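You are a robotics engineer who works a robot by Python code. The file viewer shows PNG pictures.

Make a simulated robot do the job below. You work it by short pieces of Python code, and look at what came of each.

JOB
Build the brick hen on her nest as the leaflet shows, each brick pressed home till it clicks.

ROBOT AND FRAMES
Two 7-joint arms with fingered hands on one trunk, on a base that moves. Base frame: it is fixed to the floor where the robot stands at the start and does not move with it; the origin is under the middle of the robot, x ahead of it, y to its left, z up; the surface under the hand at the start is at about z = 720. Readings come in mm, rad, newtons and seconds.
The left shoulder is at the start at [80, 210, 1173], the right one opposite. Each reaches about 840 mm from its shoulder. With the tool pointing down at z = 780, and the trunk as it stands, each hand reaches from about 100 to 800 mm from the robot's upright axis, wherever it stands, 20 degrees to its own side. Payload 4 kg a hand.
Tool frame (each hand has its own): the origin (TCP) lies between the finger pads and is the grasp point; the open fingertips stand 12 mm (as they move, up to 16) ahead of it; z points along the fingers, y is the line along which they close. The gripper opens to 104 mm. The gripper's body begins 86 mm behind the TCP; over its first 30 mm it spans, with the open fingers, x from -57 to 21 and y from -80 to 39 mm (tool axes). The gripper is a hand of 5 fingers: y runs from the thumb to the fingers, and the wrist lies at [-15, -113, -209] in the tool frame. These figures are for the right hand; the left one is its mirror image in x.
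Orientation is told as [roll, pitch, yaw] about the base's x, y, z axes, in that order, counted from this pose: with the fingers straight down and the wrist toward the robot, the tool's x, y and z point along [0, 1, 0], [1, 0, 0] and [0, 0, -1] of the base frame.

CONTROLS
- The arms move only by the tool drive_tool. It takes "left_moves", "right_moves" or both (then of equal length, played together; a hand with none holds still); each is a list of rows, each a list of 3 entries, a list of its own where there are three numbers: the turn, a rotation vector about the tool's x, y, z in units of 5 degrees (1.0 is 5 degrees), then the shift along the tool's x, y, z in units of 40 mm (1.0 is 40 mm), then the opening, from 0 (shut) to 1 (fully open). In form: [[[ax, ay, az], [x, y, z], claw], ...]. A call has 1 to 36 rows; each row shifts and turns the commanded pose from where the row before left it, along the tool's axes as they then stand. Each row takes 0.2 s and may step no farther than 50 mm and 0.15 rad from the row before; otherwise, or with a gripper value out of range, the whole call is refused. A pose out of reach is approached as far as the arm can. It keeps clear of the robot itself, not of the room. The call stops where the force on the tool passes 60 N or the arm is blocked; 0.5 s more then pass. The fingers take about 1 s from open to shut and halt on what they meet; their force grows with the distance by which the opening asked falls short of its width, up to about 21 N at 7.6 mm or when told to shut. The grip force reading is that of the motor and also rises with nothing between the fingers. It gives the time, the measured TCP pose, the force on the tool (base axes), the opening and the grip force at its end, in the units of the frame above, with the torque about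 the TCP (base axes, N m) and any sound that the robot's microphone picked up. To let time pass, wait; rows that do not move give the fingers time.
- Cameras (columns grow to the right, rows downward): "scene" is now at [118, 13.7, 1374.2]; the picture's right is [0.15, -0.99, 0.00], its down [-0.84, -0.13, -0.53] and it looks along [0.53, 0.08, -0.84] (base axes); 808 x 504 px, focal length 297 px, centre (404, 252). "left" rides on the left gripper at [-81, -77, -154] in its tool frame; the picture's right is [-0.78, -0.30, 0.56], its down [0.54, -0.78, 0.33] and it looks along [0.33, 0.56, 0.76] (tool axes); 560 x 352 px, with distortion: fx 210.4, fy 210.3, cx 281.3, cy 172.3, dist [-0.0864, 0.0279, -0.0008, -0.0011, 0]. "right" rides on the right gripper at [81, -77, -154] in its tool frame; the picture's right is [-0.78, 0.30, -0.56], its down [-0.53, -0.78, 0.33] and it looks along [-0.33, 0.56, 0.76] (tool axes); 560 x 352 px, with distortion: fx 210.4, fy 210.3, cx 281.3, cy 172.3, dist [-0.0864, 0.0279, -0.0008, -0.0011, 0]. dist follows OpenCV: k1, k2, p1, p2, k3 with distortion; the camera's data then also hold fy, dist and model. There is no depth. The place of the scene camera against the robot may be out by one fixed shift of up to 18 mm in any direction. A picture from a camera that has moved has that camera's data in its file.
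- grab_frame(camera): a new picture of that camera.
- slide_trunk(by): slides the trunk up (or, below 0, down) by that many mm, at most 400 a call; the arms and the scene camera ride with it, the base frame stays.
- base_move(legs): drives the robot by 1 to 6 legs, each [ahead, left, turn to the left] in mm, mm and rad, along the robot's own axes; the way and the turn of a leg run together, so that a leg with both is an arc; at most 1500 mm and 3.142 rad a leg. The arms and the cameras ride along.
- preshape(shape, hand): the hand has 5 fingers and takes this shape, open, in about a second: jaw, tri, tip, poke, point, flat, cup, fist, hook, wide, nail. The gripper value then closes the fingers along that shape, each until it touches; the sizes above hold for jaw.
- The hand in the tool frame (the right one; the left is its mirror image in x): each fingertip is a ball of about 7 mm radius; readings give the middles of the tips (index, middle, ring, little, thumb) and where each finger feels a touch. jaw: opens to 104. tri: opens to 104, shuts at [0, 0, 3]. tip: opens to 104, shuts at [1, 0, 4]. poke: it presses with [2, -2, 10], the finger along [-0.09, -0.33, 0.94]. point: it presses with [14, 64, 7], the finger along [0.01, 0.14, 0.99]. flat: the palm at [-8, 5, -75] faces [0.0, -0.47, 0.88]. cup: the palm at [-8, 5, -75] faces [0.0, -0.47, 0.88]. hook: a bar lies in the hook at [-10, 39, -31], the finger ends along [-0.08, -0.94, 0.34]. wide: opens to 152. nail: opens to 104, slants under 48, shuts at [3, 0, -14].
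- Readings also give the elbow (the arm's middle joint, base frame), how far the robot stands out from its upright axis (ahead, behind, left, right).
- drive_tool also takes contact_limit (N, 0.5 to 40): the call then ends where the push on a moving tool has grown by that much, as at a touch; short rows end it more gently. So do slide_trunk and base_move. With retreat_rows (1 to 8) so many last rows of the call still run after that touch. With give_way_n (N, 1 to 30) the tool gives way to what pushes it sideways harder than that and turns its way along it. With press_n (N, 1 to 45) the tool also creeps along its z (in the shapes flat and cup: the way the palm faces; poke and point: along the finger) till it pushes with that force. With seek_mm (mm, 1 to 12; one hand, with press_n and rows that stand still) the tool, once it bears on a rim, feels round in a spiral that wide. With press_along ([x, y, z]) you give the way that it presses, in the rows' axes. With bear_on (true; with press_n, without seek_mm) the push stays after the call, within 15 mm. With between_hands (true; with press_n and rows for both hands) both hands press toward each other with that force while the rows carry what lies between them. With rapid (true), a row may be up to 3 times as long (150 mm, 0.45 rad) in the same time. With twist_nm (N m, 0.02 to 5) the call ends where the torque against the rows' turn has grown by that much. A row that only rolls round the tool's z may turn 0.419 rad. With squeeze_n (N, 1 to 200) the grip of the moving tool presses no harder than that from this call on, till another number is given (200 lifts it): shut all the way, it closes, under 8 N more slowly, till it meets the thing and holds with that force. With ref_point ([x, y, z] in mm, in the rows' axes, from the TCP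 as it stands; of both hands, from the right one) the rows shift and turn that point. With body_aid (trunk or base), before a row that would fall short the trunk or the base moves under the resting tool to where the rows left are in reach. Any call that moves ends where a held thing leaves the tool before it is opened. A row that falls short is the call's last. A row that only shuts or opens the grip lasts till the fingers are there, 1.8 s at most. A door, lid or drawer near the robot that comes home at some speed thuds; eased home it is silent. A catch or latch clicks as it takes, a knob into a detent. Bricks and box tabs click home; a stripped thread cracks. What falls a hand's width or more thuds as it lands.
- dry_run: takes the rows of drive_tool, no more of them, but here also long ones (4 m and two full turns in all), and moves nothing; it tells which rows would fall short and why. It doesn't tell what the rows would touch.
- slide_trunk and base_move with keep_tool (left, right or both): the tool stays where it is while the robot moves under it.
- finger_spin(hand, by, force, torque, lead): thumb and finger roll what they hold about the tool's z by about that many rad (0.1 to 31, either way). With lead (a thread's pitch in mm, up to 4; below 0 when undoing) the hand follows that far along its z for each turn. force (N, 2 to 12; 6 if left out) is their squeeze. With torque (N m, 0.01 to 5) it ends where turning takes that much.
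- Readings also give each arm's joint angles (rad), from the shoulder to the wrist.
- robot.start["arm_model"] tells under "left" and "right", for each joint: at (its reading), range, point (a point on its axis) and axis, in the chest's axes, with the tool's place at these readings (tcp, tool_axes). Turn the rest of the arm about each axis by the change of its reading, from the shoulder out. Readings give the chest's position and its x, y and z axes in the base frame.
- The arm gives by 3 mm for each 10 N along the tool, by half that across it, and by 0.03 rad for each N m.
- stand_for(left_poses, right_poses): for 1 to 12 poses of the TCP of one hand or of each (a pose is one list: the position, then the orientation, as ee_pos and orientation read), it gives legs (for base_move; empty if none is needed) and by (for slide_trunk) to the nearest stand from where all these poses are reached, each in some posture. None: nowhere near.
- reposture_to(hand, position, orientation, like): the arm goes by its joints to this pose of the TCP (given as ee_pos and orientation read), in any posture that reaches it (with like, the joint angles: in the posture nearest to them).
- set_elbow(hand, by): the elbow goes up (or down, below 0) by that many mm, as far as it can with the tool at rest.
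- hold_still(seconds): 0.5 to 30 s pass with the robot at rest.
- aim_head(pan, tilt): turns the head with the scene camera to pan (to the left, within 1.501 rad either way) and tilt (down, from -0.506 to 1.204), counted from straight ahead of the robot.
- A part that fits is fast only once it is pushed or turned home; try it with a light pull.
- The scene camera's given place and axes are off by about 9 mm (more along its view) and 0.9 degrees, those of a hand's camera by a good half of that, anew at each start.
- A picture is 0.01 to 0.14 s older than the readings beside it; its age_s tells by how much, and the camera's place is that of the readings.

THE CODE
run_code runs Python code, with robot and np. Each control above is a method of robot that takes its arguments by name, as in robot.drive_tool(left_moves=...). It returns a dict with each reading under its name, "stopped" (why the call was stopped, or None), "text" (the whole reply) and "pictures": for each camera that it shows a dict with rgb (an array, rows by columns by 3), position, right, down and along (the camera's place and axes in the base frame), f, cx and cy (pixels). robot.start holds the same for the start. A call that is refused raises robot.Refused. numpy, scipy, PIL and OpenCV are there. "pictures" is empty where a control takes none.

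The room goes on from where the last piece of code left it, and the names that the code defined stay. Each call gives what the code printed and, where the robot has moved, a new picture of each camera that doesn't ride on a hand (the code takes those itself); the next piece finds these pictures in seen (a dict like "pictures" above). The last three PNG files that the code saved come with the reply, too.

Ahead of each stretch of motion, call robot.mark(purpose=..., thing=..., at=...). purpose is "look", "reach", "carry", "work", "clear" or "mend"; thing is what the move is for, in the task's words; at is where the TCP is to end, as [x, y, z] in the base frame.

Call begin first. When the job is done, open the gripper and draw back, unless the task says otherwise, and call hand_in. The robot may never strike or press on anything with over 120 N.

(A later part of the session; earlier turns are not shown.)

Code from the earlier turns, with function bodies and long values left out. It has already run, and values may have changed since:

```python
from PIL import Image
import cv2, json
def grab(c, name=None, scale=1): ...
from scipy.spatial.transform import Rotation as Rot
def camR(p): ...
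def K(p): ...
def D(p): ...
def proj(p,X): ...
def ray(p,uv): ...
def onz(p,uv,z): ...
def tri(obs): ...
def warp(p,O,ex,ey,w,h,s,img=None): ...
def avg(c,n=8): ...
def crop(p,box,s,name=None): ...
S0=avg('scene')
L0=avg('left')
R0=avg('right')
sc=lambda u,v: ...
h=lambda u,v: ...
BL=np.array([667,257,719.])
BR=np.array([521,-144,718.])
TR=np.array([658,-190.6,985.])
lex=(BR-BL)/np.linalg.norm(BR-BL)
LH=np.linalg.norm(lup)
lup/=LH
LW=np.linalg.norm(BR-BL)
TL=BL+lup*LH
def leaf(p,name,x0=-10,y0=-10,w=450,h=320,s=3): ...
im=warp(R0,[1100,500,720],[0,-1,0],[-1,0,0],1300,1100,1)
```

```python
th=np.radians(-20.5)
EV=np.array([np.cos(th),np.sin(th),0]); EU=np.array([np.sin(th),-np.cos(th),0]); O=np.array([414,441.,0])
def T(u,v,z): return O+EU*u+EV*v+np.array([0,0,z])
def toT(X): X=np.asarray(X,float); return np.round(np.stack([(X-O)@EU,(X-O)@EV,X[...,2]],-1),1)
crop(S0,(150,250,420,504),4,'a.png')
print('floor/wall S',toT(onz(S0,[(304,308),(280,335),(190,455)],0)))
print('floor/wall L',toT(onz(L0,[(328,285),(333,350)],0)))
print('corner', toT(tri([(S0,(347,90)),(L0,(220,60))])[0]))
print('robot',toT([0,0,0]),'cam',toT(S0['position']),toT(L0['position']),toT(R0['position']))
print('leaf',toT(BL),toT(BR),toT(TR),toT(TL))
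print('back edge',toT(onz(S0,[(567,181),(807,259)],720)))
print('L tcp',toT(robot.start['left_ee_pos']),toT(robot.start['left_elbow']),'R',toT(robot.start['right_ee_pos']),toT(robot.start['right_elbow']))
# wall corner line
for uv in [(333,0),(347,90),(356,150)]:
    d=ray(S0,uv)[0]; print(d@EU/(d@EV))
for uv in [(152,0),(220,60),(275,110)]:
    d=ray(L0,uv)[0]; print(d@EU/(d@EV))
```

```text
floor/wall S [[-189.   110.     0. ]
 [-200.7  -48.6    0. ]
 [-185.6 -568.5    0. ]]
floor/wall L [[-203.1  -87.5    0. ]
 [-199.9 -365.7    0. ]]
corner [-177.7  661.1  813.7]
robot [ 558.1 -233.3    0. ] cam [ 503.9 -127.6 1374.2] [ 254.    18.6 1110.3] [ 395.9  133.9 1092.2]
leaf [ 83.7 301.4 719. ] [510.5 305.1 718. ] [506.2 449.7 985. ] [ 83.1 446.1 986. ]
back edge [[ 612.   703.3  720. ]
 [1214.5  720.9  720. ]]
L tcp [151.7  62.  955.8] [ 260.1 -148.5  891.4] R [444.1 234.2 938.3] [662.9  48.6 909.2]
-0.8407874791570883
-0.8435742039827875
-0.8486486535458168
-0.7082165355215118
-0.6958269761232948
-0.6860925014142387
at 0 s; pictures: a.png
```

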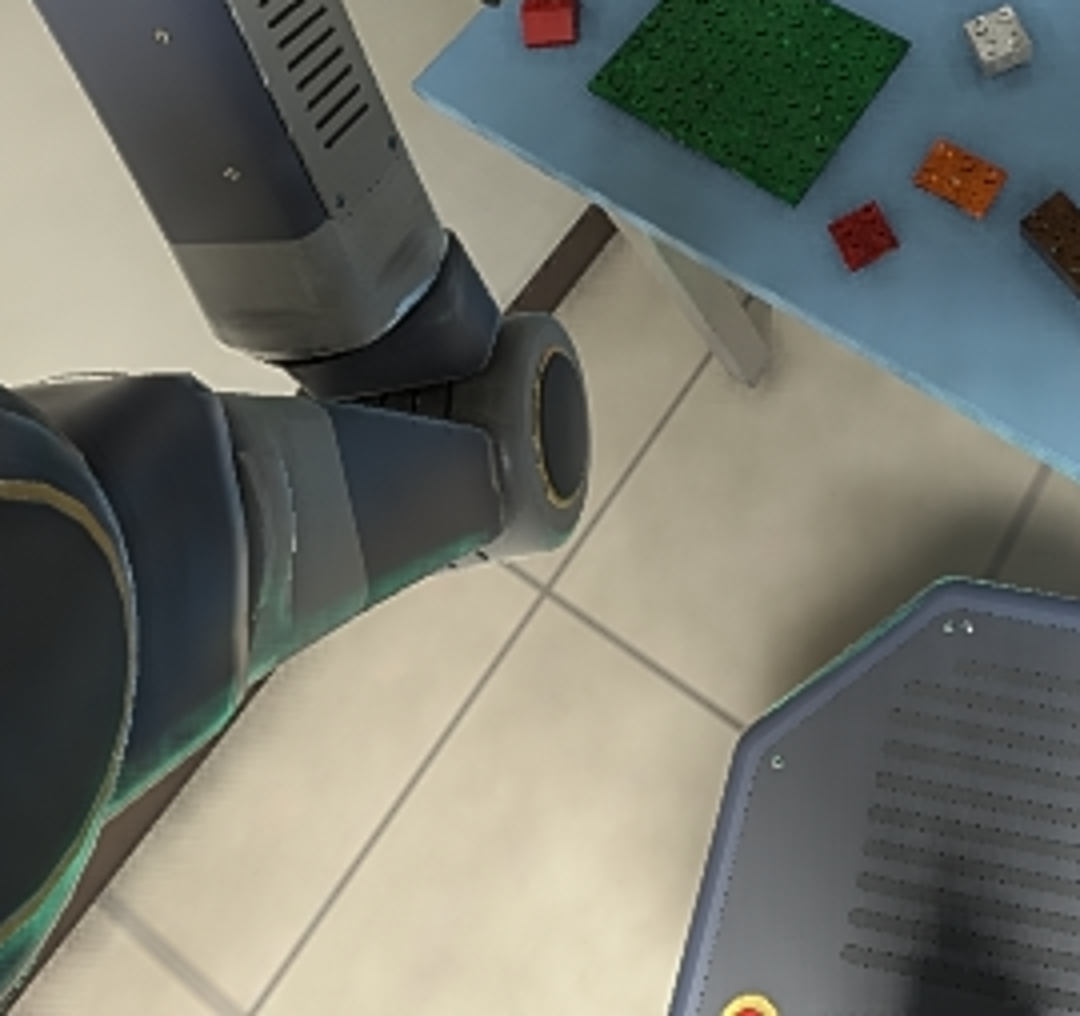

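```python
R00=np.array([[0,1,0],[1,0,0],[0,0,-1.]]).T
def Rof(o): return Rot.from_euler('xyz',o).as_matrix()@R00
def oof(R): return Rot.from_matrix(R@R00.T).as_euler('xyz')
def Ry(deg,pitch=0,roll=0):
    # tool down, yaw counted from the table's depth axis; pitch about tool x (fingers forward positive), roll about tool y
    return Rof([0,0,th+np.radians(deg)])@Rot.from_rotvec([-np.radians(pitch),0,0]).as_matrix()@Rot.from_rotvec([0,np.radians(roll),0]).as_matrix()
ST=dict(robot.start)
def upd(r):
    for k,v in r.items():
        if k not in('pictures',): ST[k]=v
    return r
def pose(h): return np.array(ST[h+'_ee_pos'],float),Rof(ST[h+'_orientation'])
print('leg',toT(onz(S0,[(338,346)],0)))
print('base top corners',onz(S0,[(386,394),(443,404),(335,433),(487,461)],300))
P=lambda u,v,z,d,p=0:list(T(u,v,z))+list(oof(Ry(d,p)))
for name,kw in [('plate',dict(left_poses=[P(173,110,740,0),P(173,110,900,0)],right_poses=[P(173,110,740,90),P(173,110,850,90)])),
                ('far',dict(left_poses=[P(35,520,740,0),P(173,110,740,0)])),('far2',dict(left_poses=[P(35,650,740,0),P(173,110,740,0)]))]:
    r=robot.stand_for(**kw); print(name,r['text'])
r=robot.dry_run(left_moves=[[[0,0,6],[0,2,0],1]]); print(r)
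print(np.round(Ry(0,20),2))
```

```text
leg [[64.4 42.1  0. ]]
base top corners [[ 235.75188526   91.39419139  300.        ]
 [ 234.90769707  -96.01992262  300.        ]
 [ 104.21350125  226.8239105   300.        ]
 [ 104.04053193 -237.21648294  300.        ]]
plate legs: [[75.0, 75.0, 0.0]]
by: 0.0
far legs: [[225.0, 75.0, 0.0], [0.0, 0.0, -0.262]]
by: 0.0
far2 legs: [[300.0, 75.0, 0.0], [0.0, 0.0, -0.524]]
by: -100.0
{'stopped': None, 'text': 'every row is in reach\nleft fingertips at the last pose, as now bent (base frame): [[546.0, 242.0, 954.0], [555.0, 256.0, 953.0], [565.0, 271.0, 957.0], [569.0, 285.0, 976.0], [447.0, 306.0, 955.0]]', 'every row is in reach': '', 'left fingertips at the last pose, as now bent (base frame)': [[546.0, 242.0, 954.0], [555.0, 256.0, 953.0], [565.0, 271.0, 957.0], [569.0, 285.0, 976.0], [447.0, 306.0, 955.0]], 'pictures': {}}
[[ 0.35  0.88  0.32]
 [ 0.94 -0.33 -0.12]
 [ 0.    0.34 -0.94]]
at 0 s; pictures: scene
```

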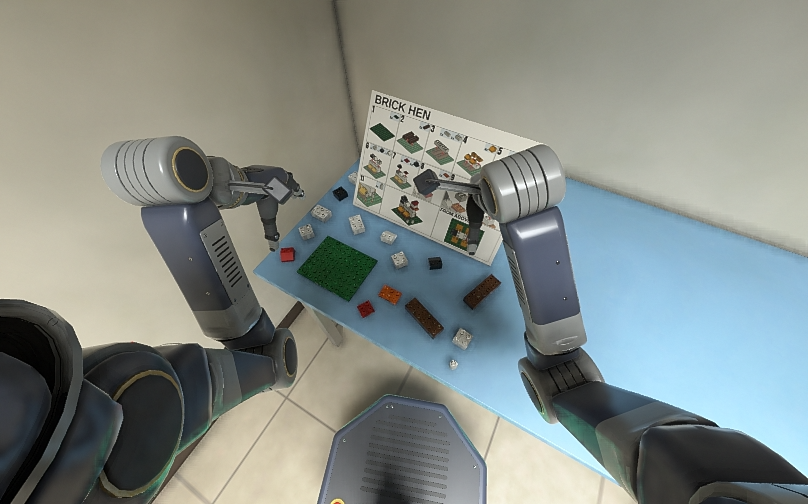

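```python
from scipy.optimize import least_squares
AM=robot.start['arm_model']
def fk(h,q,cp=None,cR=None):
    m=AM[h]; R=np.eye(3); t=np.zeros(3); pts=[]
    for i in range(7):
        p=np.array(m['point'][i]); a=np.array(m['axis'][i]); a=a/np.linalg.norm(a)
        pts.append(R@p+t)
        Ri=Rot.from_rotvec(a*(q[i]-m['at'][i])).as_matrix()
        t=R@(p-Ri@p)+t; R=R@Ri
    tcp=R@np.array(m['tcp'])+t; Rt=R@np.array(m['tool_axes']).T
    if cp is None: cp=np.array(ST['chest position']); cR=np.array(ST['chest axes']).T
    return cR@tcp+cp,cR@Rt,np.array(pts)@cR.T+cp
print(fk('left',ST['left_joint angles'])[0],fk('right',ST['right_joint angles'])[0])
def ik(h,p,R,cp,cR,q0=None,w=0.02):
    rg=np.array(AM[h]['range']); qn=np.array([0,0.5,0,1.6,0,-1.2,0.])
    q0=np.clip(qn if q0 is None else q0,rg[:,0]+1e-3,rg[:,1]-1e-3)
    def f(q):
        a,b,_=fk(h,q,cp,cR)
        return np.r_[(a-p)/20,Rot.from_matrix(R.T@b).as_rotvec()*10,w*(q-qn)]
    s=least_squares(f,q0,bounds=(rg[:,0],rg[:,1]),max_nfev=60)
    a,b,pts=fk(h,s.x,cp,cR)
    return s.x,np.linalg.norm(a-p),np.linalg.norm(s.fun[3:6])/10,pts
def evalstand(u,v,hd,z,items):
    cp=T(u,v,z); cR=Rot.from_euler('z',th+np.radians(hd)).as_matrix()
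    print('stand',u,v,hd,z)
    for h,a,b,c,d in items:
        q,e,er,pts=ik(h,T(a,b,c),Ry(d),cp,cR)
        print('  ',h,a,b,c,d,'err %.0f %.2f'%(e,er),np.round(q,2),'elbow',toT(pts[3]).round())
items=[('left',173,110,740,0),('left',173,110,920,0),('left',173,110,760,-90),('left',173,110,860,-90),('left',40,85,735,0),('left',35,400,735,0),('left',35,470,735,0),('left',35,470,735,-60),
('right',173,110,740,90),('right',173,110,850,90),('right',173,110,780,0),('right',173,110,900,0),('right',525,15,735,0),('right',520,75,735,45),('right',430,90,735,-20)]
evalstand(420,-200,0,1173,items)
evalstand(420,-150,0,1273,items)
```

```text
[417.97140376 275.14117874 958.49632378] [475.4513333  -59.01603849 939.63412429]
stand 420 -200 0 1173
   left 173 110 740 0 err 0 0.00 [ 0.06 -0.55  0.2   2.12  0.28 -0.95 -0.29] elbow [ 225. -296.  928.]
   left 173 110 920 0 err 0 0.00 [ 0.2  -0.03  0.21  2.55  0.26 -1.9  -0.25] elbow [ 220. -150.  874.]
   left 173 110 760 -90 err 0 0.00 [ 1.56  0.17 -1.13  1.75  0.82 -2.01 -1.74] elbow [ 168. -140.  876.]
   left 173 110 860 -90 err 0 0.00 [-1.54 -0.77  1.69  1.93  1.47 -1.75 -1.25] elbow [   4. -148.  957.]
   left 40 85 735 0 err 0 0.00 [ 0.38 -0.28  0.57  1.93  0.67 -1.3  -0.96] elbow [ 258. -211.  890.]
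   left 35 400 735 0 err 0 0.00 [ 0.37  0.6   0.12  1.01  0.26 -1.04 -0.56] elbow [157.  21. 914.]
   left 35 470 735 0 err 0 0.00 [ 0.35  0.87  0.1   0.57  0.24 -0.86 -0.54] elbow [139.  81. 964.]
   left 35 470 735 -60 err 27 0.14 [ 0.46  1.18  0.3   0.03  0.4  -1.12 -1.77] elbow [  96.  122. 1042.]
   right 173 110 740 90 err 0 0.00 [-0.71  0.53 -0.39  1.16  0.53 -1.09 -0.57] elbow [549. -15. 905.]
   right 173 110 850 90 err 0 0.00 [-0.68  0.65 -0.42  1.37  0.54 -1.38 -0.42] elbow [531.  14. 924.]
   right 173 110 780 0 err 0 0.00 [-1.11  0.67 -0.37  1.08 -0.41 -1.61  1.38] elbow [480. -38. 927.]
   right 173 110 900 0 err 0 0.00 [-1.13  0.82 -0.3   1.25 -0.43 -1.88  1.19] elbow [445. -29. 956.]
   right 525 15 735 0 err 0 0.00 [-0.18 -0.88 -0.4   2.16 -0.74 -0.81  0.73] elbow [ 681. -359.  995.]
   right 520 75 735 45 err 0 0.00 [-0.26 -0.54  0.06  2.1   0.42 -1.04 -0.68] elbow [ 674. -288.  926.]
   right 430 90 735 -20 err 0 0.00 [-0.49 -0.11 -0.61  1.82 -0.7  -1.62  1.36] elbow [ 664. -160.  877.]
stand 420 -150 0 1273
   left 173 110 740 0 err 0 0.00 [-0.03 -0.7   0.21  1.82  0.38 -0.52 -0.35] elbow [ 208. -280. 1056.]
   left 173 110 920 0 err 0 0.00 [ 0.13 -0.73  0.28  2.44  0.39 -1.12 -0.34] elbow [ 243. -284. 1062.]
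   left 173 110 760 -90 err 0 0.00 [ 0.19 -0.12  0.41  1.58  0.59 -1.84 -2.12] elbow [ 228. -123.  978.]
   left 173 110 860 -90 err 0 0.00 [-0.75 -0.23  1.23  1.88  0.87 -2.01 -1.78] elbow [ 174. -139.  982.]
   left 40 85 735 0 err 0 0.00 [ 0.36 -0.41  0.6   1.64  0.87 -1.01 -1.26] elbow [ 269. -194. 1004.]
   left 35 400 735 0 err 0 0.00 [ 0.41  0.44  0.14  0.9   0.37 -0.81 -0.74] elbow [169.  30. 994.]
   left 35 470 735 0 err 0 0.00 [ 0.38  0.72  0.12  0.48  0.36 -0.65 -0.72] elbow [ 144.   98. 1035.]
   left 35 470 735 -60 err 30 0.15 [ 0.49  1.01  0.32  0.03  0.42 -1.   -1.92] elbow [ 101.  145. 1098.]
   right 173 110 740 90 err 0 0.00 [-0.79  0.42 -0.44  0.97  0.53 -0.79 -0.59] elbow [560.   9. 992.]
   right 173 110 850 90 err 0 0.00 [-0.73  0.45 -0.48  1.31  0.46 -1.12 -0.42] elbow [561.  20. 996.]
   right 173 110 780 0 err 0 0.00 [-1.19  0.61 -0.47  0.85 -0.38 -1.43  1.65] elbow [ 487.   -6. 1018.]
   right 173 110 900 0 err 0 0.00 [-1.17  0.66 -0.42  1.18 -0.39 -1.74  1.44] elbow [ 477.    2. 1026.]
   right 525 15 735 0 err 0 0.00 [-0.17 -0.9  -0.36  1.8  -1.08 -0.53  1.17] elbow [ 680. -314. 1100.]
   right 520 75 735 45 err 0 0.00 [-0.56 -0.68  0.09  1.81  0.44 -0.55 -0.59] elbow [ 737. -246. 1052.]
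   right 430 90 735 -20 err 0 0.00 [-0.44 -0.23 -0.71  1.54 -0.81 -1.38  1.65] elbow [ 678. -142.  984.]
at 0 s; pictures: none, as the robot has not moved
```

```python
def show(r,keys=None):
    print(r['text'] if keys is None else {k:r.get(k) for k in keys})
robot.mark(purpose='reach',thing='the baseplate and the bricks on the table',at=[float(x) for x in T(457,268,938)])
r=upd(robot.base_move(legs=[[51,151,float(th)]])); show(r)
print(toT(ST['left_ee_pos']),toT(ST['right_ee_pos']),toT(ST['chest position']))
S1=avg('scene',4); L1=avg('left',6); R1=avg('right',6)
crop(L1,(0,0,560,352),2,'l.png'); crop(R1,(0,0,560,352),2,'r.png'); crop(S1,(200,30,600,400),3,'s.png')
```

```text
t: 1.9
left_ee_pos: [566.4, 251.8, 955.3]
left_orientation: [-0.002, 0.002, -0.358]
left_ft_force: [-0.5, -0.6, 0.2]
left_moment: [-0.02, 0.02, 0.02]
left_width: 103.9
left_gripper_force: 0.0
left_shape: jaw
left_fingertips: [[-6.3, 58.6, 3.5], [11.2, 58.7, 3.9], [28.1, 60.7, 0.1], [42.9, 57.1, -18.8], [0.3, -59.3, 1.7]]
left_joint angles: [0.349, 0.447, -0.002, 2.194, 0.229, -2.014, -0.18]
left_elbow: [334.6, 306.5, 895.5]
right_ee_pos: [504.7, -82.0, 937.4]
right_orientation: [-0.001, 0.004, -0.356]
right_ft_force: [-0.6, 0.5, 0.0]
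right_moment: [-0.02, 0.0, 0.0]
right_width: 103.6
right_gripper_force: 0.0
right_shape: jaw
right_fingertips: [[5.9, 57.7, 2.9], [-11.5, 59.3, 3.7], [-27.7, 59.1, -0.6], [-42.9, 57.2, -19.0], [-0.1, -59.3, 2.0]]
right_joint angles: [-0.134, 0.572, -0.393, 1.908, -0.106, -1.874, 0.468]
right_elbow: [218.6, -125.9, 910.9]
trunk travel left (down, up): [-548.0, 292.0]
robot x, y, heading: [76.3, 138.8, -0.359]
stands out: [554.0, 270.0, 340.0, 281.0]
chest position: [79.8, 139.7, 1173.1]
chest axes: [[0.9369, -0.3495, -0.0026], [0.3495, 0.9369, -0.0012], [0.0028, 0.0002, 1.0]]
head pan, tilt: [0.154, 1.004]
[123.8 209.  955.3] [458.1 268.1 937.4] [ 399.3 -207.5 1173.1]
at 2 s; pictures: scene, l.png, r.png, s.png
```

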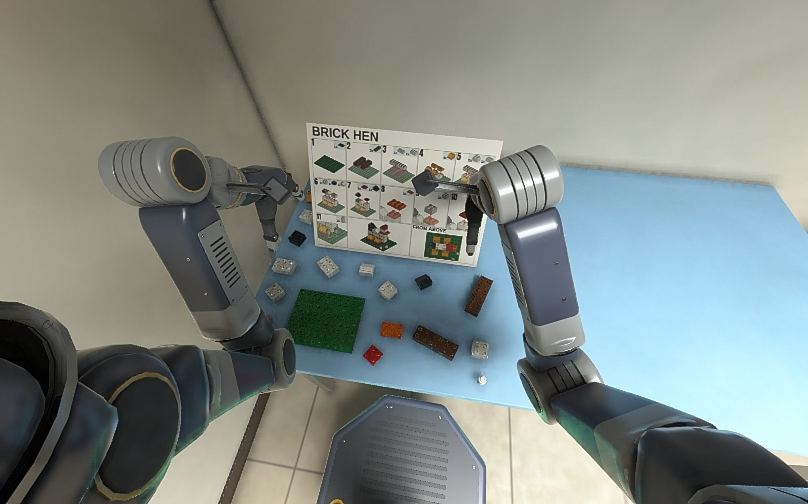

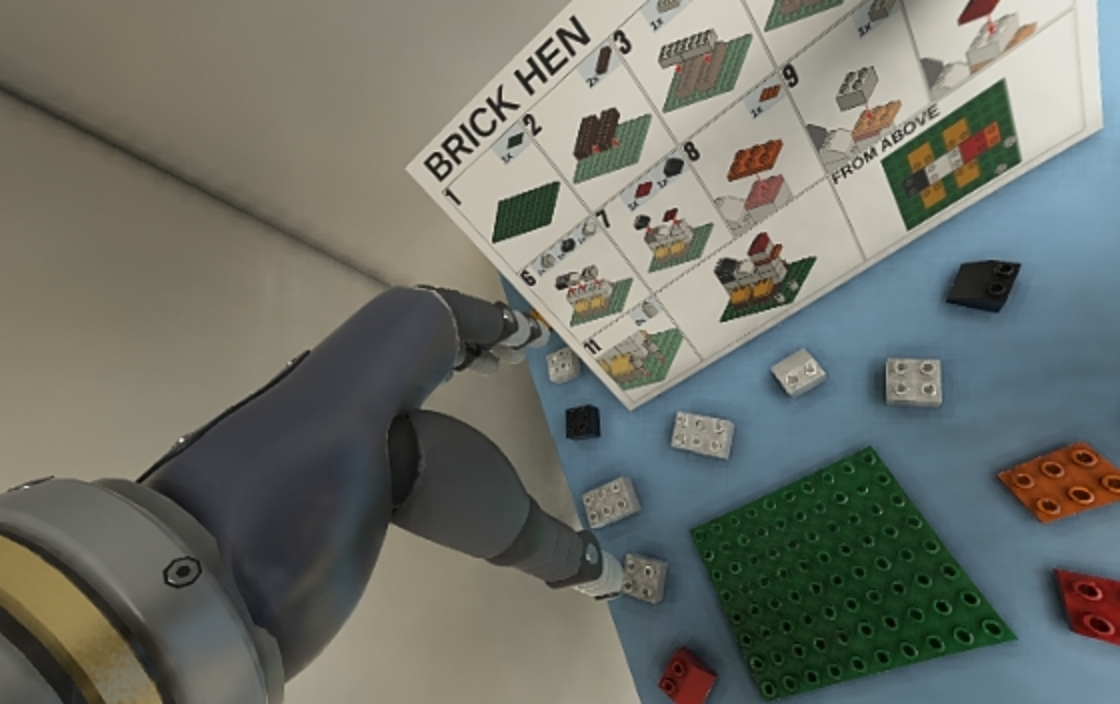

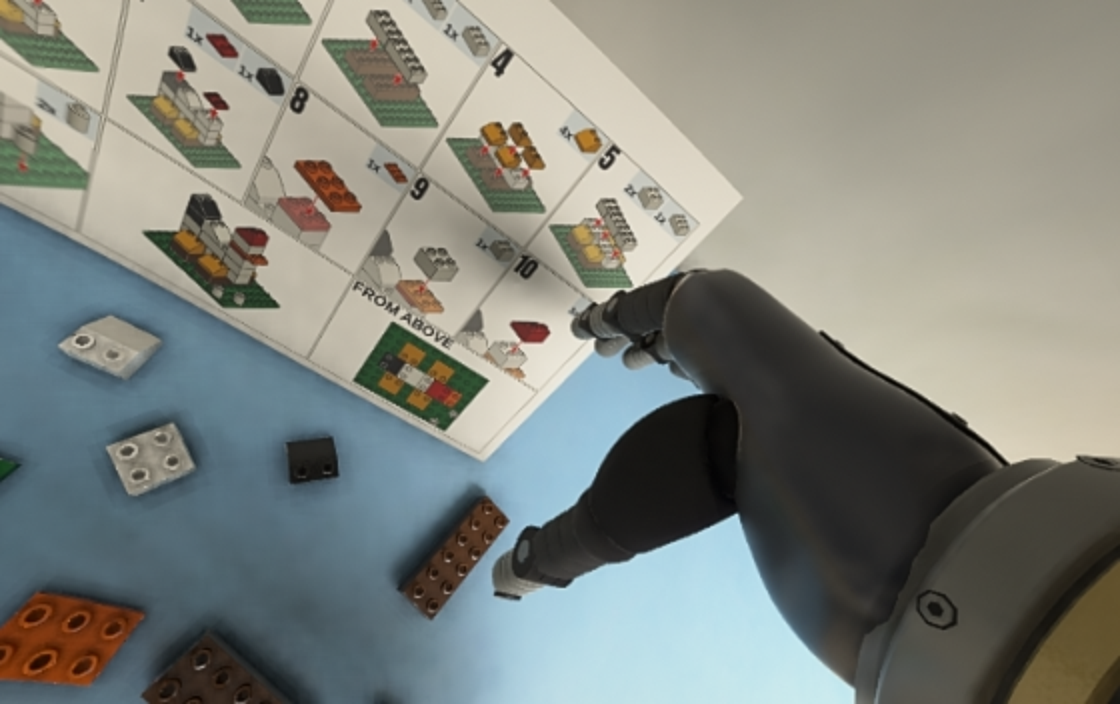

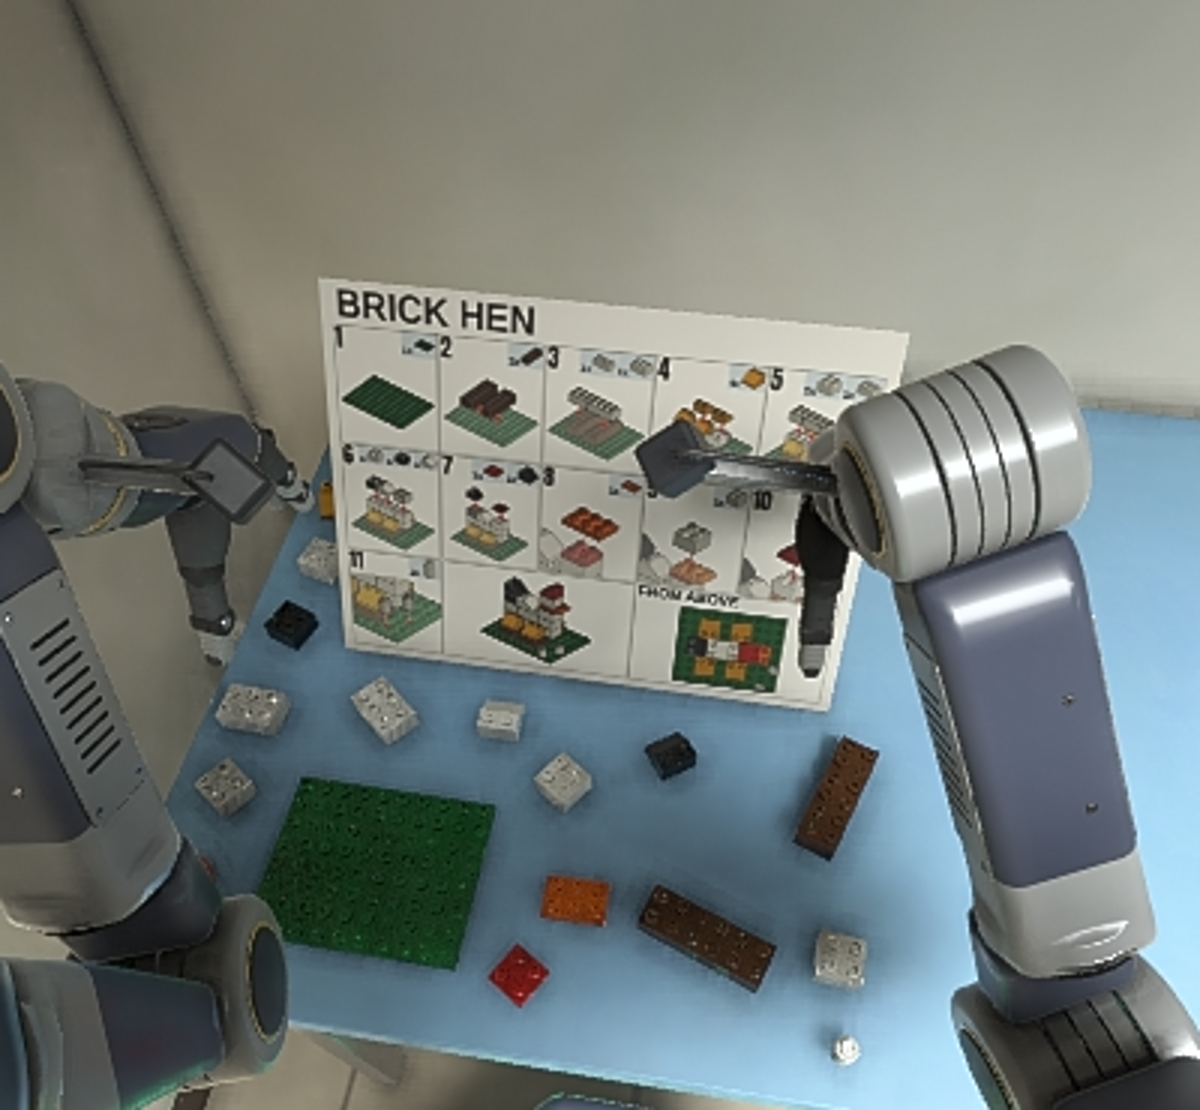

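```python
R1=avg('right',16); L1=avg('left',16)
leaf(R1,'a.png',170,25,260,100,5.5); leaf(L1,'b.png',0,25,260,190,5.5); leaf(R1,'c.png',80,115,350,195,4.2)
```

```text
at 2 s; pictures: a.png, b.png, c.png
```

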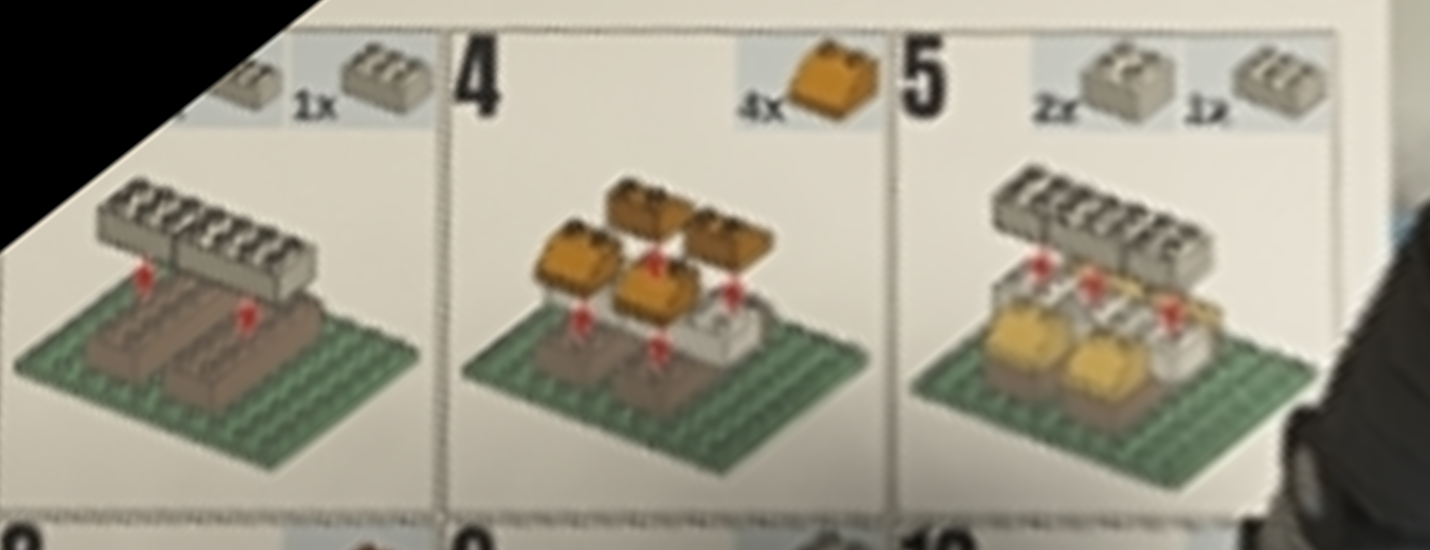

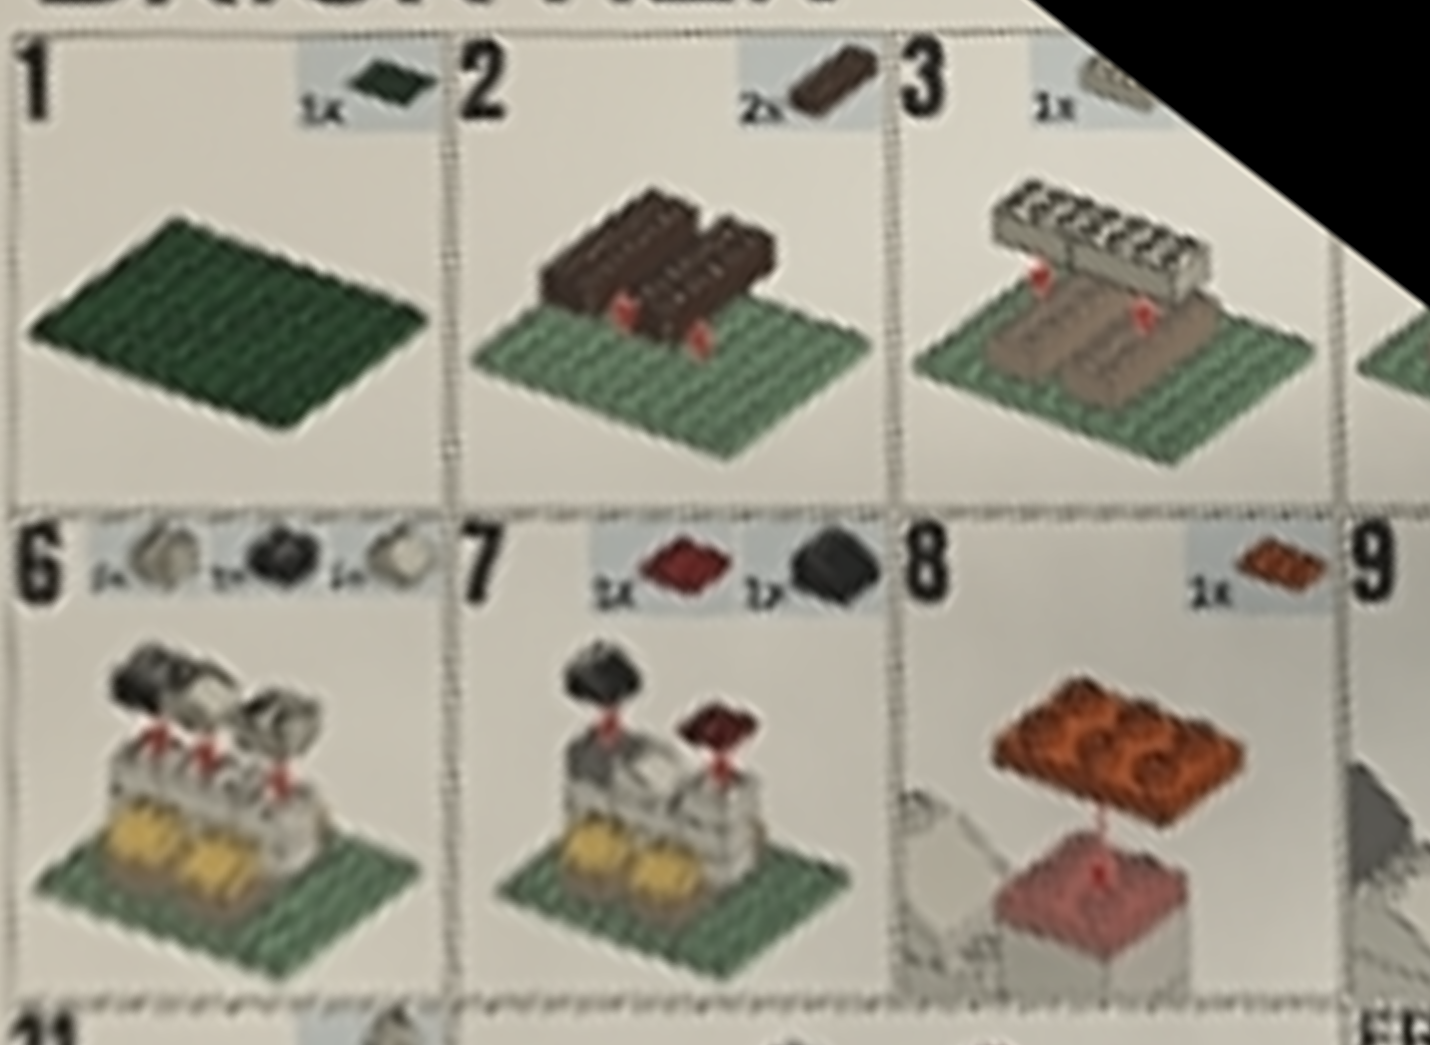

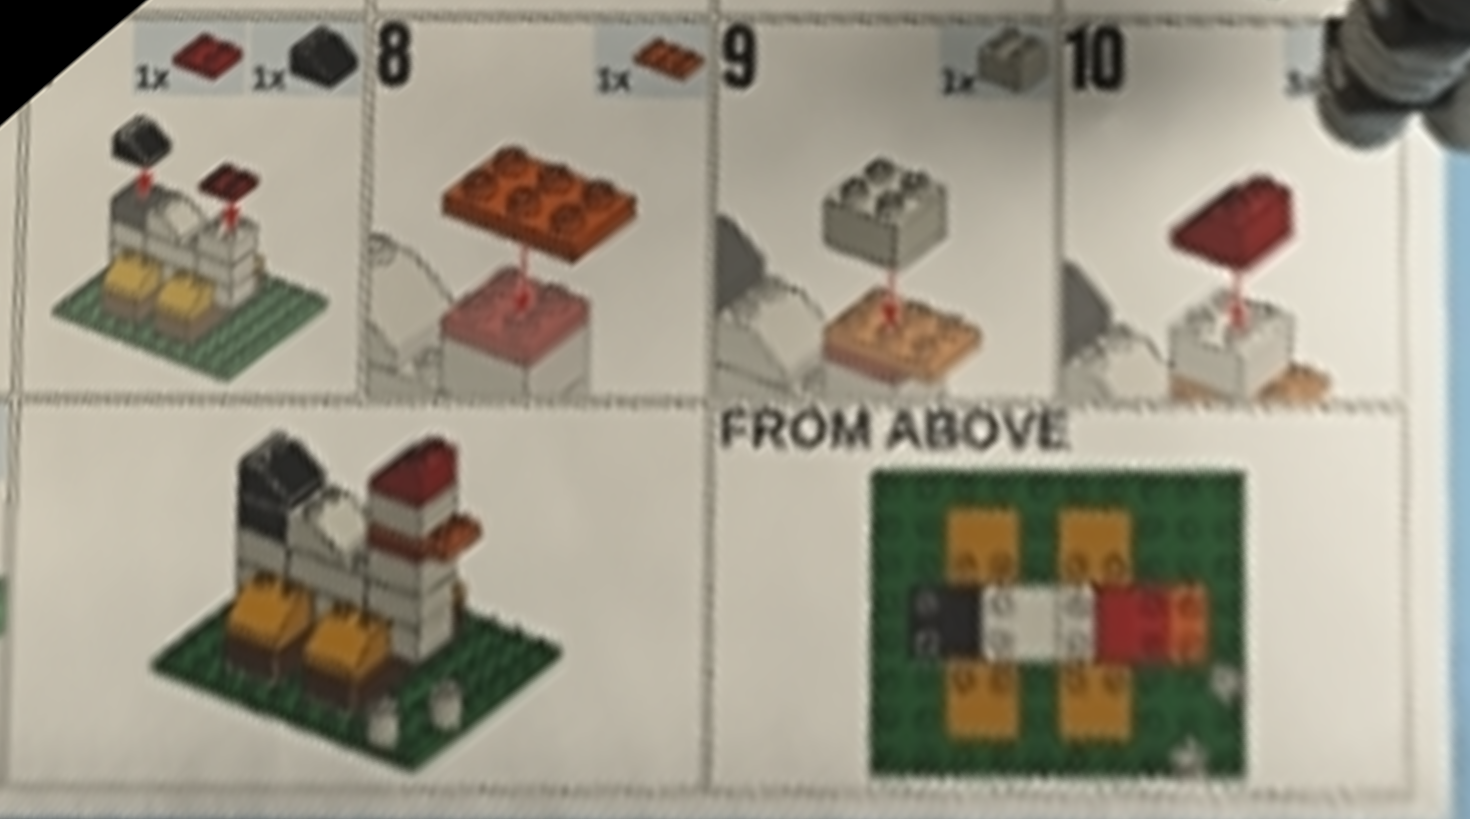

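```python
CAMT={}
for h,p in (('left',L0),('right',R0)):
    tp=np.array(robot.start[h+'_ee_pos']); tR=Rof(robot.start[h+'_orientation'])
    CAMT[h]=(tR.T@(p['position']-tp), tR.T@camR(p).T); print(h,CAMT[h][0].round(1),CAMT[h][1].T.round(3))
def simcam(h,p,R):
    c=dict(L0); c['position']=p+R@CAMT[h][0]; M=(R@CAMT[h][1]).T; c['right'],c['down'],c['along']=M; return c
uu,vv=np.meshgrid(np.arange(20,520,30),np.arange(340,700,30)); G=np.array([T(a,b,730) for a,b in zip(uu.ravel(),vv.ravel())])
ln=np.cross(lex,lup)
def vis(c):
    o=c['position']; d=G-o; t=((BL-o)@ln)/(d@ln); X=o+d*t[:,None]
    a=(X-BL)@lex; b=(X-BL)@lup
    occ=(t>0)&(t<1)&(a>0)&(a<LW)&(b>0)&(b<LH)
    uv=proj(c,G); z=(G-o)@c['along']
    ok=(uv[:,0]>10)&(uv[:,0]<550)&(uv[:,1]>10)&(uv[:,1]<340)&(z>0.5*np.linalg.norm(d,axis=1))
    hand=(uv[:,0]<300)&(uv[:,1]>140)
    return (ok&~occ&~hand).reshape(uu.shape)
cp=np.array(ST['chest position']); cR=np.array(ST['chest axes']).T
for cand in [(-60,450,870,-25,0),(-30,450,870,-45,0),(-10,430,870,-60,0),(-60,420,900,-30,0),(-50,420,850,-35,0),(-30,380,850,-45,0)]:
    p=T(*cand[:3]); R=Ry(cand[3],cand[4]); c=simcam('left',p,R); V=vis(c)
    q,e,er,pts=ik('left',p,R,cp,cR)
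    print(cand,V.mean().round(2),'cam',toT(c['position']),'err',round(e),q.round(2),toT(pts[3]),toT(pts[5]))
    print('\n'.join(''.join('#' if x else '.' for x in row) for row in V[::-2]))
```

```text
left [ -80.5  -76.6 -154.5] [[-0.777 -0.296  0.555]
 [ 0.534 -0.777  0.334]
 [ 0.333  0.556  0.762]]
right [  80.   -77.  -154.1] [[-0.777  0.297 -0.555]
 [-0.534 -0.778  0.332]
 [-0.333  0.554  0.763]]
(-60, 450, 870, -25, 0) 0.47 cam [ -19.4  346.6 1024.5] err 0 [ 0.53  1.23  0.21  0.36  0.38 -1.28 -1.13] [  52.8  109.8 1054.7] [-121.6  353.5 1079.2]
###########......
.##########......
##########.......
########.........
######...........
####.............
(-30, 450, 870, -45, 0) 0.42 cam [ -27.2  338.9 1024.5] err 2 [ 0.54  1.4   0.31  0.03  0.34 -1.3  -1.47] [  44.6  123.4 1102.5] [-117.6  375.5 1079.5]
...##########....
...########......
..########.......
########.........
######...........
####.............
(-10, 430, 870, -60, 0) 0.32 cam [ -36.1  322.  1024.5] err 3 [ 0.53  1.4   0.31  0.03  0.34 -1.45 -1.67] [  47.6  125.1 1102.8] [-111.5  379.3 1080.2]
......#######....
.....######......
.....####........
########.........
######...........
####.............
(-60, 420, 900, -30, 0) 0.4 cam [ -28.6  313.4 1054.5] err 0 [ 0.56  1.17  0.18  0.58  0.42 -1.48 -1.15] [  51.1   99.8 1038.1] [-129.8  329.2 1109.2]
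###########......
.########........
########.........
#######..........
#####............
####.............
(-50, 420, 850, -35, 0) 0.43 cam [ -28.   311.1 1004.5] err 0 [ 0.55  1.15  0.2   0.46  0.43 -1.4  -1.3 ] [  54.4   97.8 1031.5] [-127.4  335.6 1059.2]
############.....
.#########.......
..#######........
#######..........
######...........
####.............
(-30, 380, 850, -45, 0) 0.28 cam [ -27.2  268.9 1004.5] err 0 [ 0.56  1.02  0.16  0.69  0.5  -1.6  -1.39] [ 62.5  79.7 999.6] [-120.9  310.4 1059.2]
..########.......
...######........
...####..........
...###...........
#####............
####.............
at 2 s; pictures: none, as the robot has not moved
```

```python
from scipy.spatial.transform import Slerp
from scipy.interpolate import BSpline
CL={'left':1.0,'right':1.0}
LOG=[]
def curve(p0,R0_,c0,wps,n=400):
    # B-spline with the way points as control points (ends met exactly); turn and opening follow the same spline
    Ps=[p0]+[np.array(w[0],float) for w in wps]; Rs=[R0_]+[w[1] for w in wps]; Cs=[c0]+[w[2] for w in wps]
    m=len(Ps); k=min(2,m-1); kn=np.r_[[0]*k,np.linspace(0,1,m-k+1),[1]*k]; s=np.linspace(0,1,n)
    pos=BSpline(kn,np.array(Ps),k)(s); cl=BSpline(kn,np.array(Cs,float),k)(s); idx=np.clip(BSpline(kn,np.arange(m,dtype=float),k)(s),0,m-1)
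    return pos,idx,Slerp(np.arange(m),Rot.from_matrix(np.array(Rs))),cl
def plan(p0,R0_,c0,wps,v=42,w=0.135,N=None):
    pos,idx,sl,cl=curve(p0,R0_,c0,wps)
    rr=sl(idx); dr=(rr[:-1].inv()*rr[1:]).magnitude(); dp=np.linalg.norm(np.diff(pos,axis=0),axis=1)
    cost=np.r_[0,np.cumsum(np.maximum(dp/v,dr/w)+1e-9)]; L=cost[-1]
    n=max(1,int(np.ceil(L+ (1.2 if L>1 else 0)))) if N is None else N
    prof=np.ones(n)
    if n>=3: prof[0]=0.5; prof[-1]=0.35
    if n>=6: prof[-2]=0.8; prof[1]=0.9
    while N is None and L*prof.max()/prof.sum()>1.08: prof=np.insert(prof,len(prof)//2,1)
    cs=np.cumsum(prof)/prof.sum()*L
    out=[]
    for c in cs:
        f=np.interp(c,cost,np.arange(len(cost)))
        g=lambda a:np.interp(f,np.arange(len(cost)),a)
        out.append((np.array([g(pos[:,i]) for i in range(3)]),sl(g(idx)).as_matrix(),float(np.clip(g(cl),0,1))))
    return out
def torows(p0,R0_,seq):
    rows=[]; p=p0; R=R0_
    for q,Q,c in seq:
        rows.append([(Rot.from_matrix(R.T@Q).as_rotvec()/np.radians(5)).tolist(),(R.T@(q-p)/40).tolist(),c]); p,R=q,Q
    return rows
def brief(r,h):
    print('t',r.get('t'),'stopped',r['stopped'],h,'T',toT(r[h+'_ee_pos']),'ori',np.degrees(np.array(r[h+'_orientation'])-[0,0,th]).round(2),'F',r[h+'_ft_force'],'M',r[h+'_moment'],'w',r[h+'_width'],'gf',r[h+'_gripper_force'],'elbow',toT(r[h+'_elbow']).round(),'q',np.round(r[h+'_joint angles'],2))
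    known=('t:','left_','right_','trunk tr','robot x','stands out','chest','head pan')
    for l in r['text'].split('\n'):
        if not l.startswith(known) or 'touch' in l: print('   >',l)
def go(h,wps,v=42,w=0.135,dry=False,quiet=False,**kw):
    p0,R0_=pose(h); wps=[(a,b,CL[h] if c is None else c) for a,b,c in wps]
    seq=plan(p0,R0_,CL[h],wps,v,w); rows=torows(p0,R0_,seq)
    d=robot.dry_run(**{h+'_moves':rows[:36]})
    if dry or 'every row is in reach' not in d['text']:
        print('DRY',len(rows),d['text']); return None
    assert len(rows)<=36
    r=upd(robot.drive_tool(**{h+'_moves':rows},**kw)); CL[h]=wps[-1][2]; LOG.append(r['text'])
    if not quiet:
        brief(r,h); p,R=pose(h); print('   err',((p-wps[-1][0])@np.array([EU,EV,[0,0,1]]).T).round(1),np.degrees(Rot.from_matrix(wps[-1][1].T@R).as_rotvec()).round(2))
    return r
def mark(purpose,thing,at): robot.mark(purpose=purpose,thing=thing,at=[float(x) for x in at])
VIEWS=[]
def snap(h,name=None,n=8,s=2):
    p=avg(h,n); p['tp'],p['tR']=pose(h); p['h']=h; p['q']=ST[h+'_joint angles']; VIEWS.append(p)
    if name: crop(p,(0,0,560,352),s,name)
    return p
for p,h,st in ((L0,'left',robot.start),(R0,'right',robot.start),(L1,'left',ST),(R1,'right',ST)):
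    p['tp']=np.array(st[h+'_ee_pos']); p['tR']=Rof(st[h+'_orientation']); p['h']=h; VIEWS.append(p)
mark('look','the bricks behind the leaflet',T(-45,430,875))
go('left',[(T(-20,260,940),Ry(-10),None),(T(-45,430,875),Ry(-25),None)])
L2=snap('left','l.png',s=3)
```

```text
t 4.8 stopped None left T [-45.3 430.3 877.4] ori [  0.17   0.11 -24.71] F [0.7, 0.2, 0.3] M [-0.01, 0.0, 0.03] w 103.9 gf 0.0 elbow [  58.   88. 1015.] q [ 0.55  1.08  0.05  0.67  0.5  -1.4  -1.02]
   > left joints allow a turn about the tool's z of: [0.349, -2.269]
   err [-0.3  0.3  2.4] [ 0.12  0.17 -0.29]
at 5 s; pictures: scene, l.png
```

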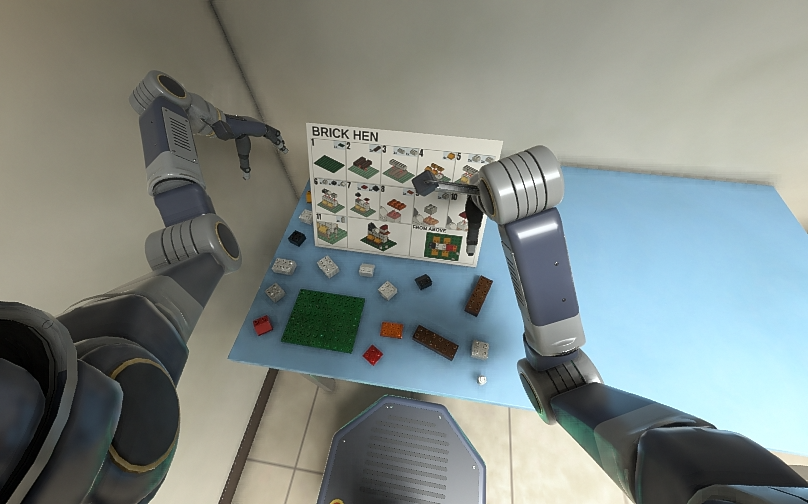

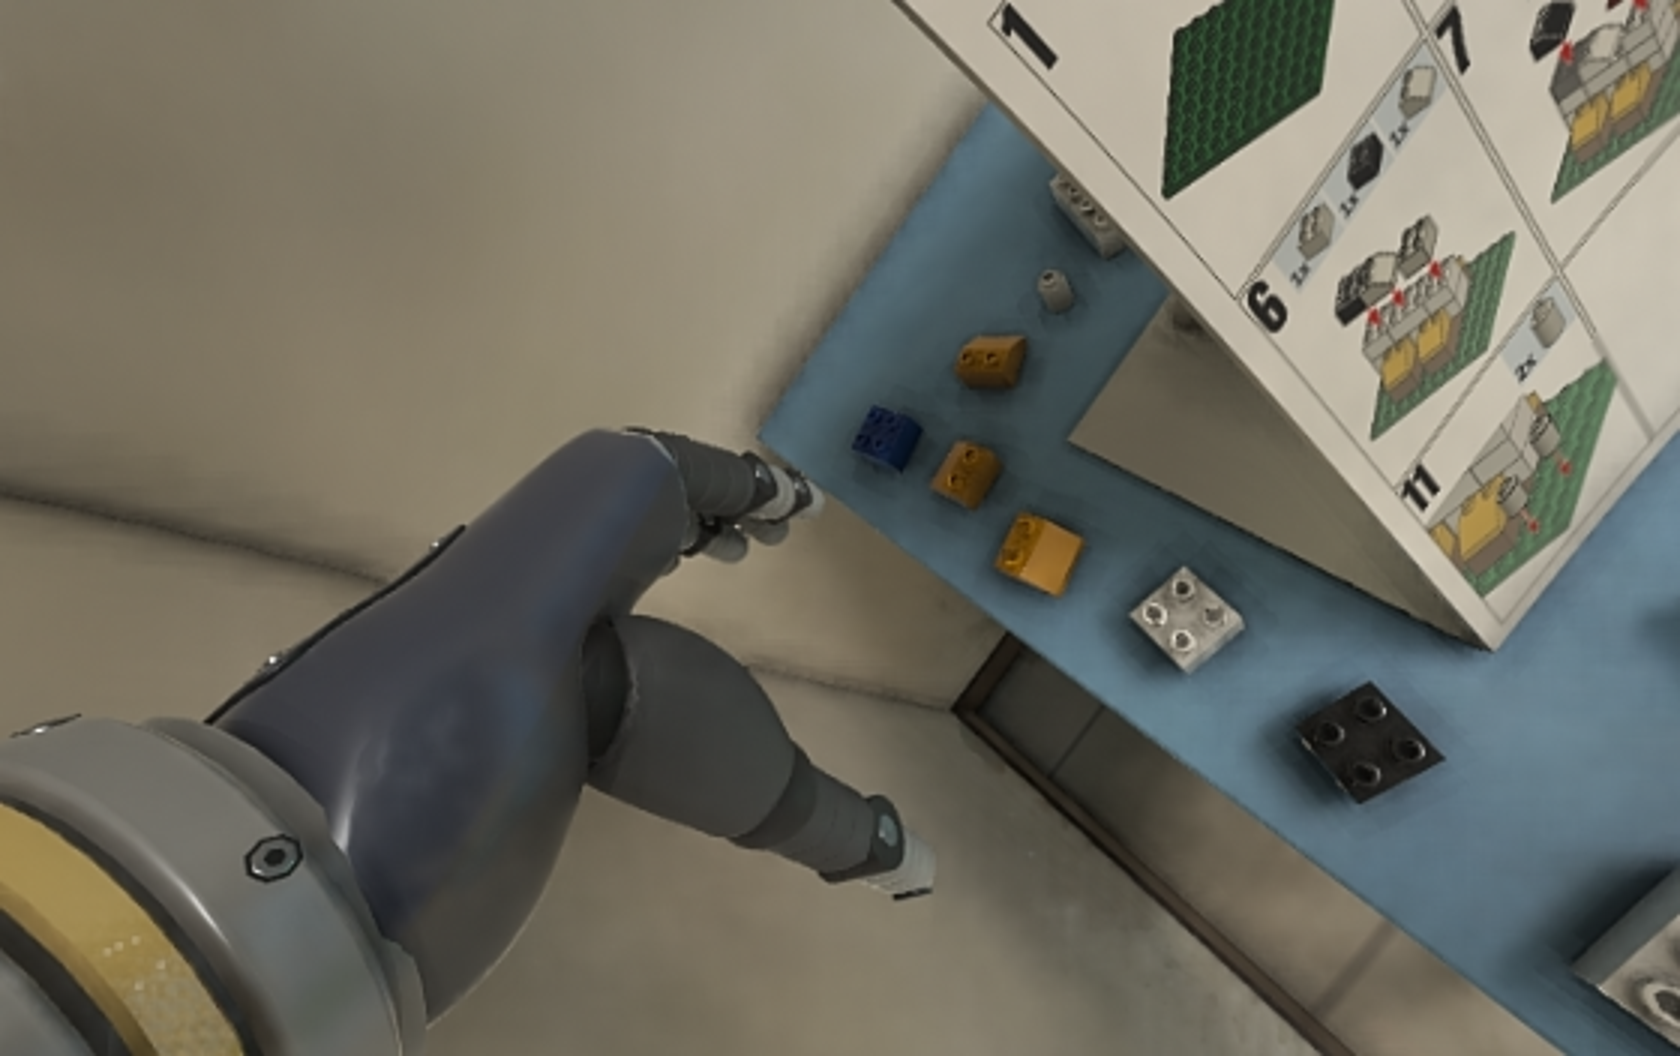

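```python
from PIL import ImageDraw
def ortho(p,u0,u1,v0,v1,z,s,name=None,grid=50,gain=1):
    im=warp(p,T(u0,v1,z),EU,-EV,u1-u0,v1-v0,s)
    im=Image.fromarray((255*(im/255.)**(1/gain)).astype(np.uint8)); d=ImageDraw.Draw(im)
    if grid:
        for u in np.arange(np.ceil(u0/grid)*grid,u1,grid): d.line([((u-u0)*s,0),((u-u0)*s,10)],fill=(255,0,0)); d.text(((u-u0)*s+2,10),str(int(u)),fill=(255,0,0))
        for v in np.arange(np.ceil(v0/grid)*grid,v1,grid): d.line([(0,(v1-v)*s),(10,(v1-v)*s)],fill=(255,0,0)); d.text((12,(v1-v)*s-5),str(int(v)),fill=(255,0,0))
    if name: im.save(name)
    return im
ortho(L2,-50,450,250,750,735,2.4,'a.png',gain=1.4)
h3=lambda u,v:(u/3-.333,v/3-.333)
for n,uv,z in [('stand back left',(1069,440),720),('stand back edge',(1170,290),720),('front left',(1493,652),720),('table corner',(758,437),720),('back edge',(988,103),720),('blue',(882,428),739),('y1',(1035,548),735),('y2',(965,470),735),('y3',(988,358),735),('egg',(1051,277),739),('w24 corner',(1050,180),739),('w24 corner',(1108,257),720),('floor corner',(958,710),0)]:
    print(n,toT(onz(L2,h3(*uv),z)))
crop(L2,(270,20,450,230),7,'b.png')
```

```text
stand back left [[ 76.2 491.6 720. ]]
stand back edge [[175.6 494.4 720. ]]
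front left [[ 77.2 299.2 720. ]]
table corner [[-27.4 708.8 720. ]]
back edge [[285.4 714.7 720. ]]
blue [[ 26.3 591.4 739. ]]
y1 [[ 15.9 463.5 735. ]]
y2 [[ 31.  525.3 735. ]]
y3 [[ 94.8 558.4 735. ]]
egg [[152.4 552.  739. ]]
w24 corner [[214.3 597.1 739. ]]
w24 corner [[185.  540.6 720. ]]
floor corner [[-236.2  741.8    0. ]]
at 5 s; pictures: a.png, b.png
```

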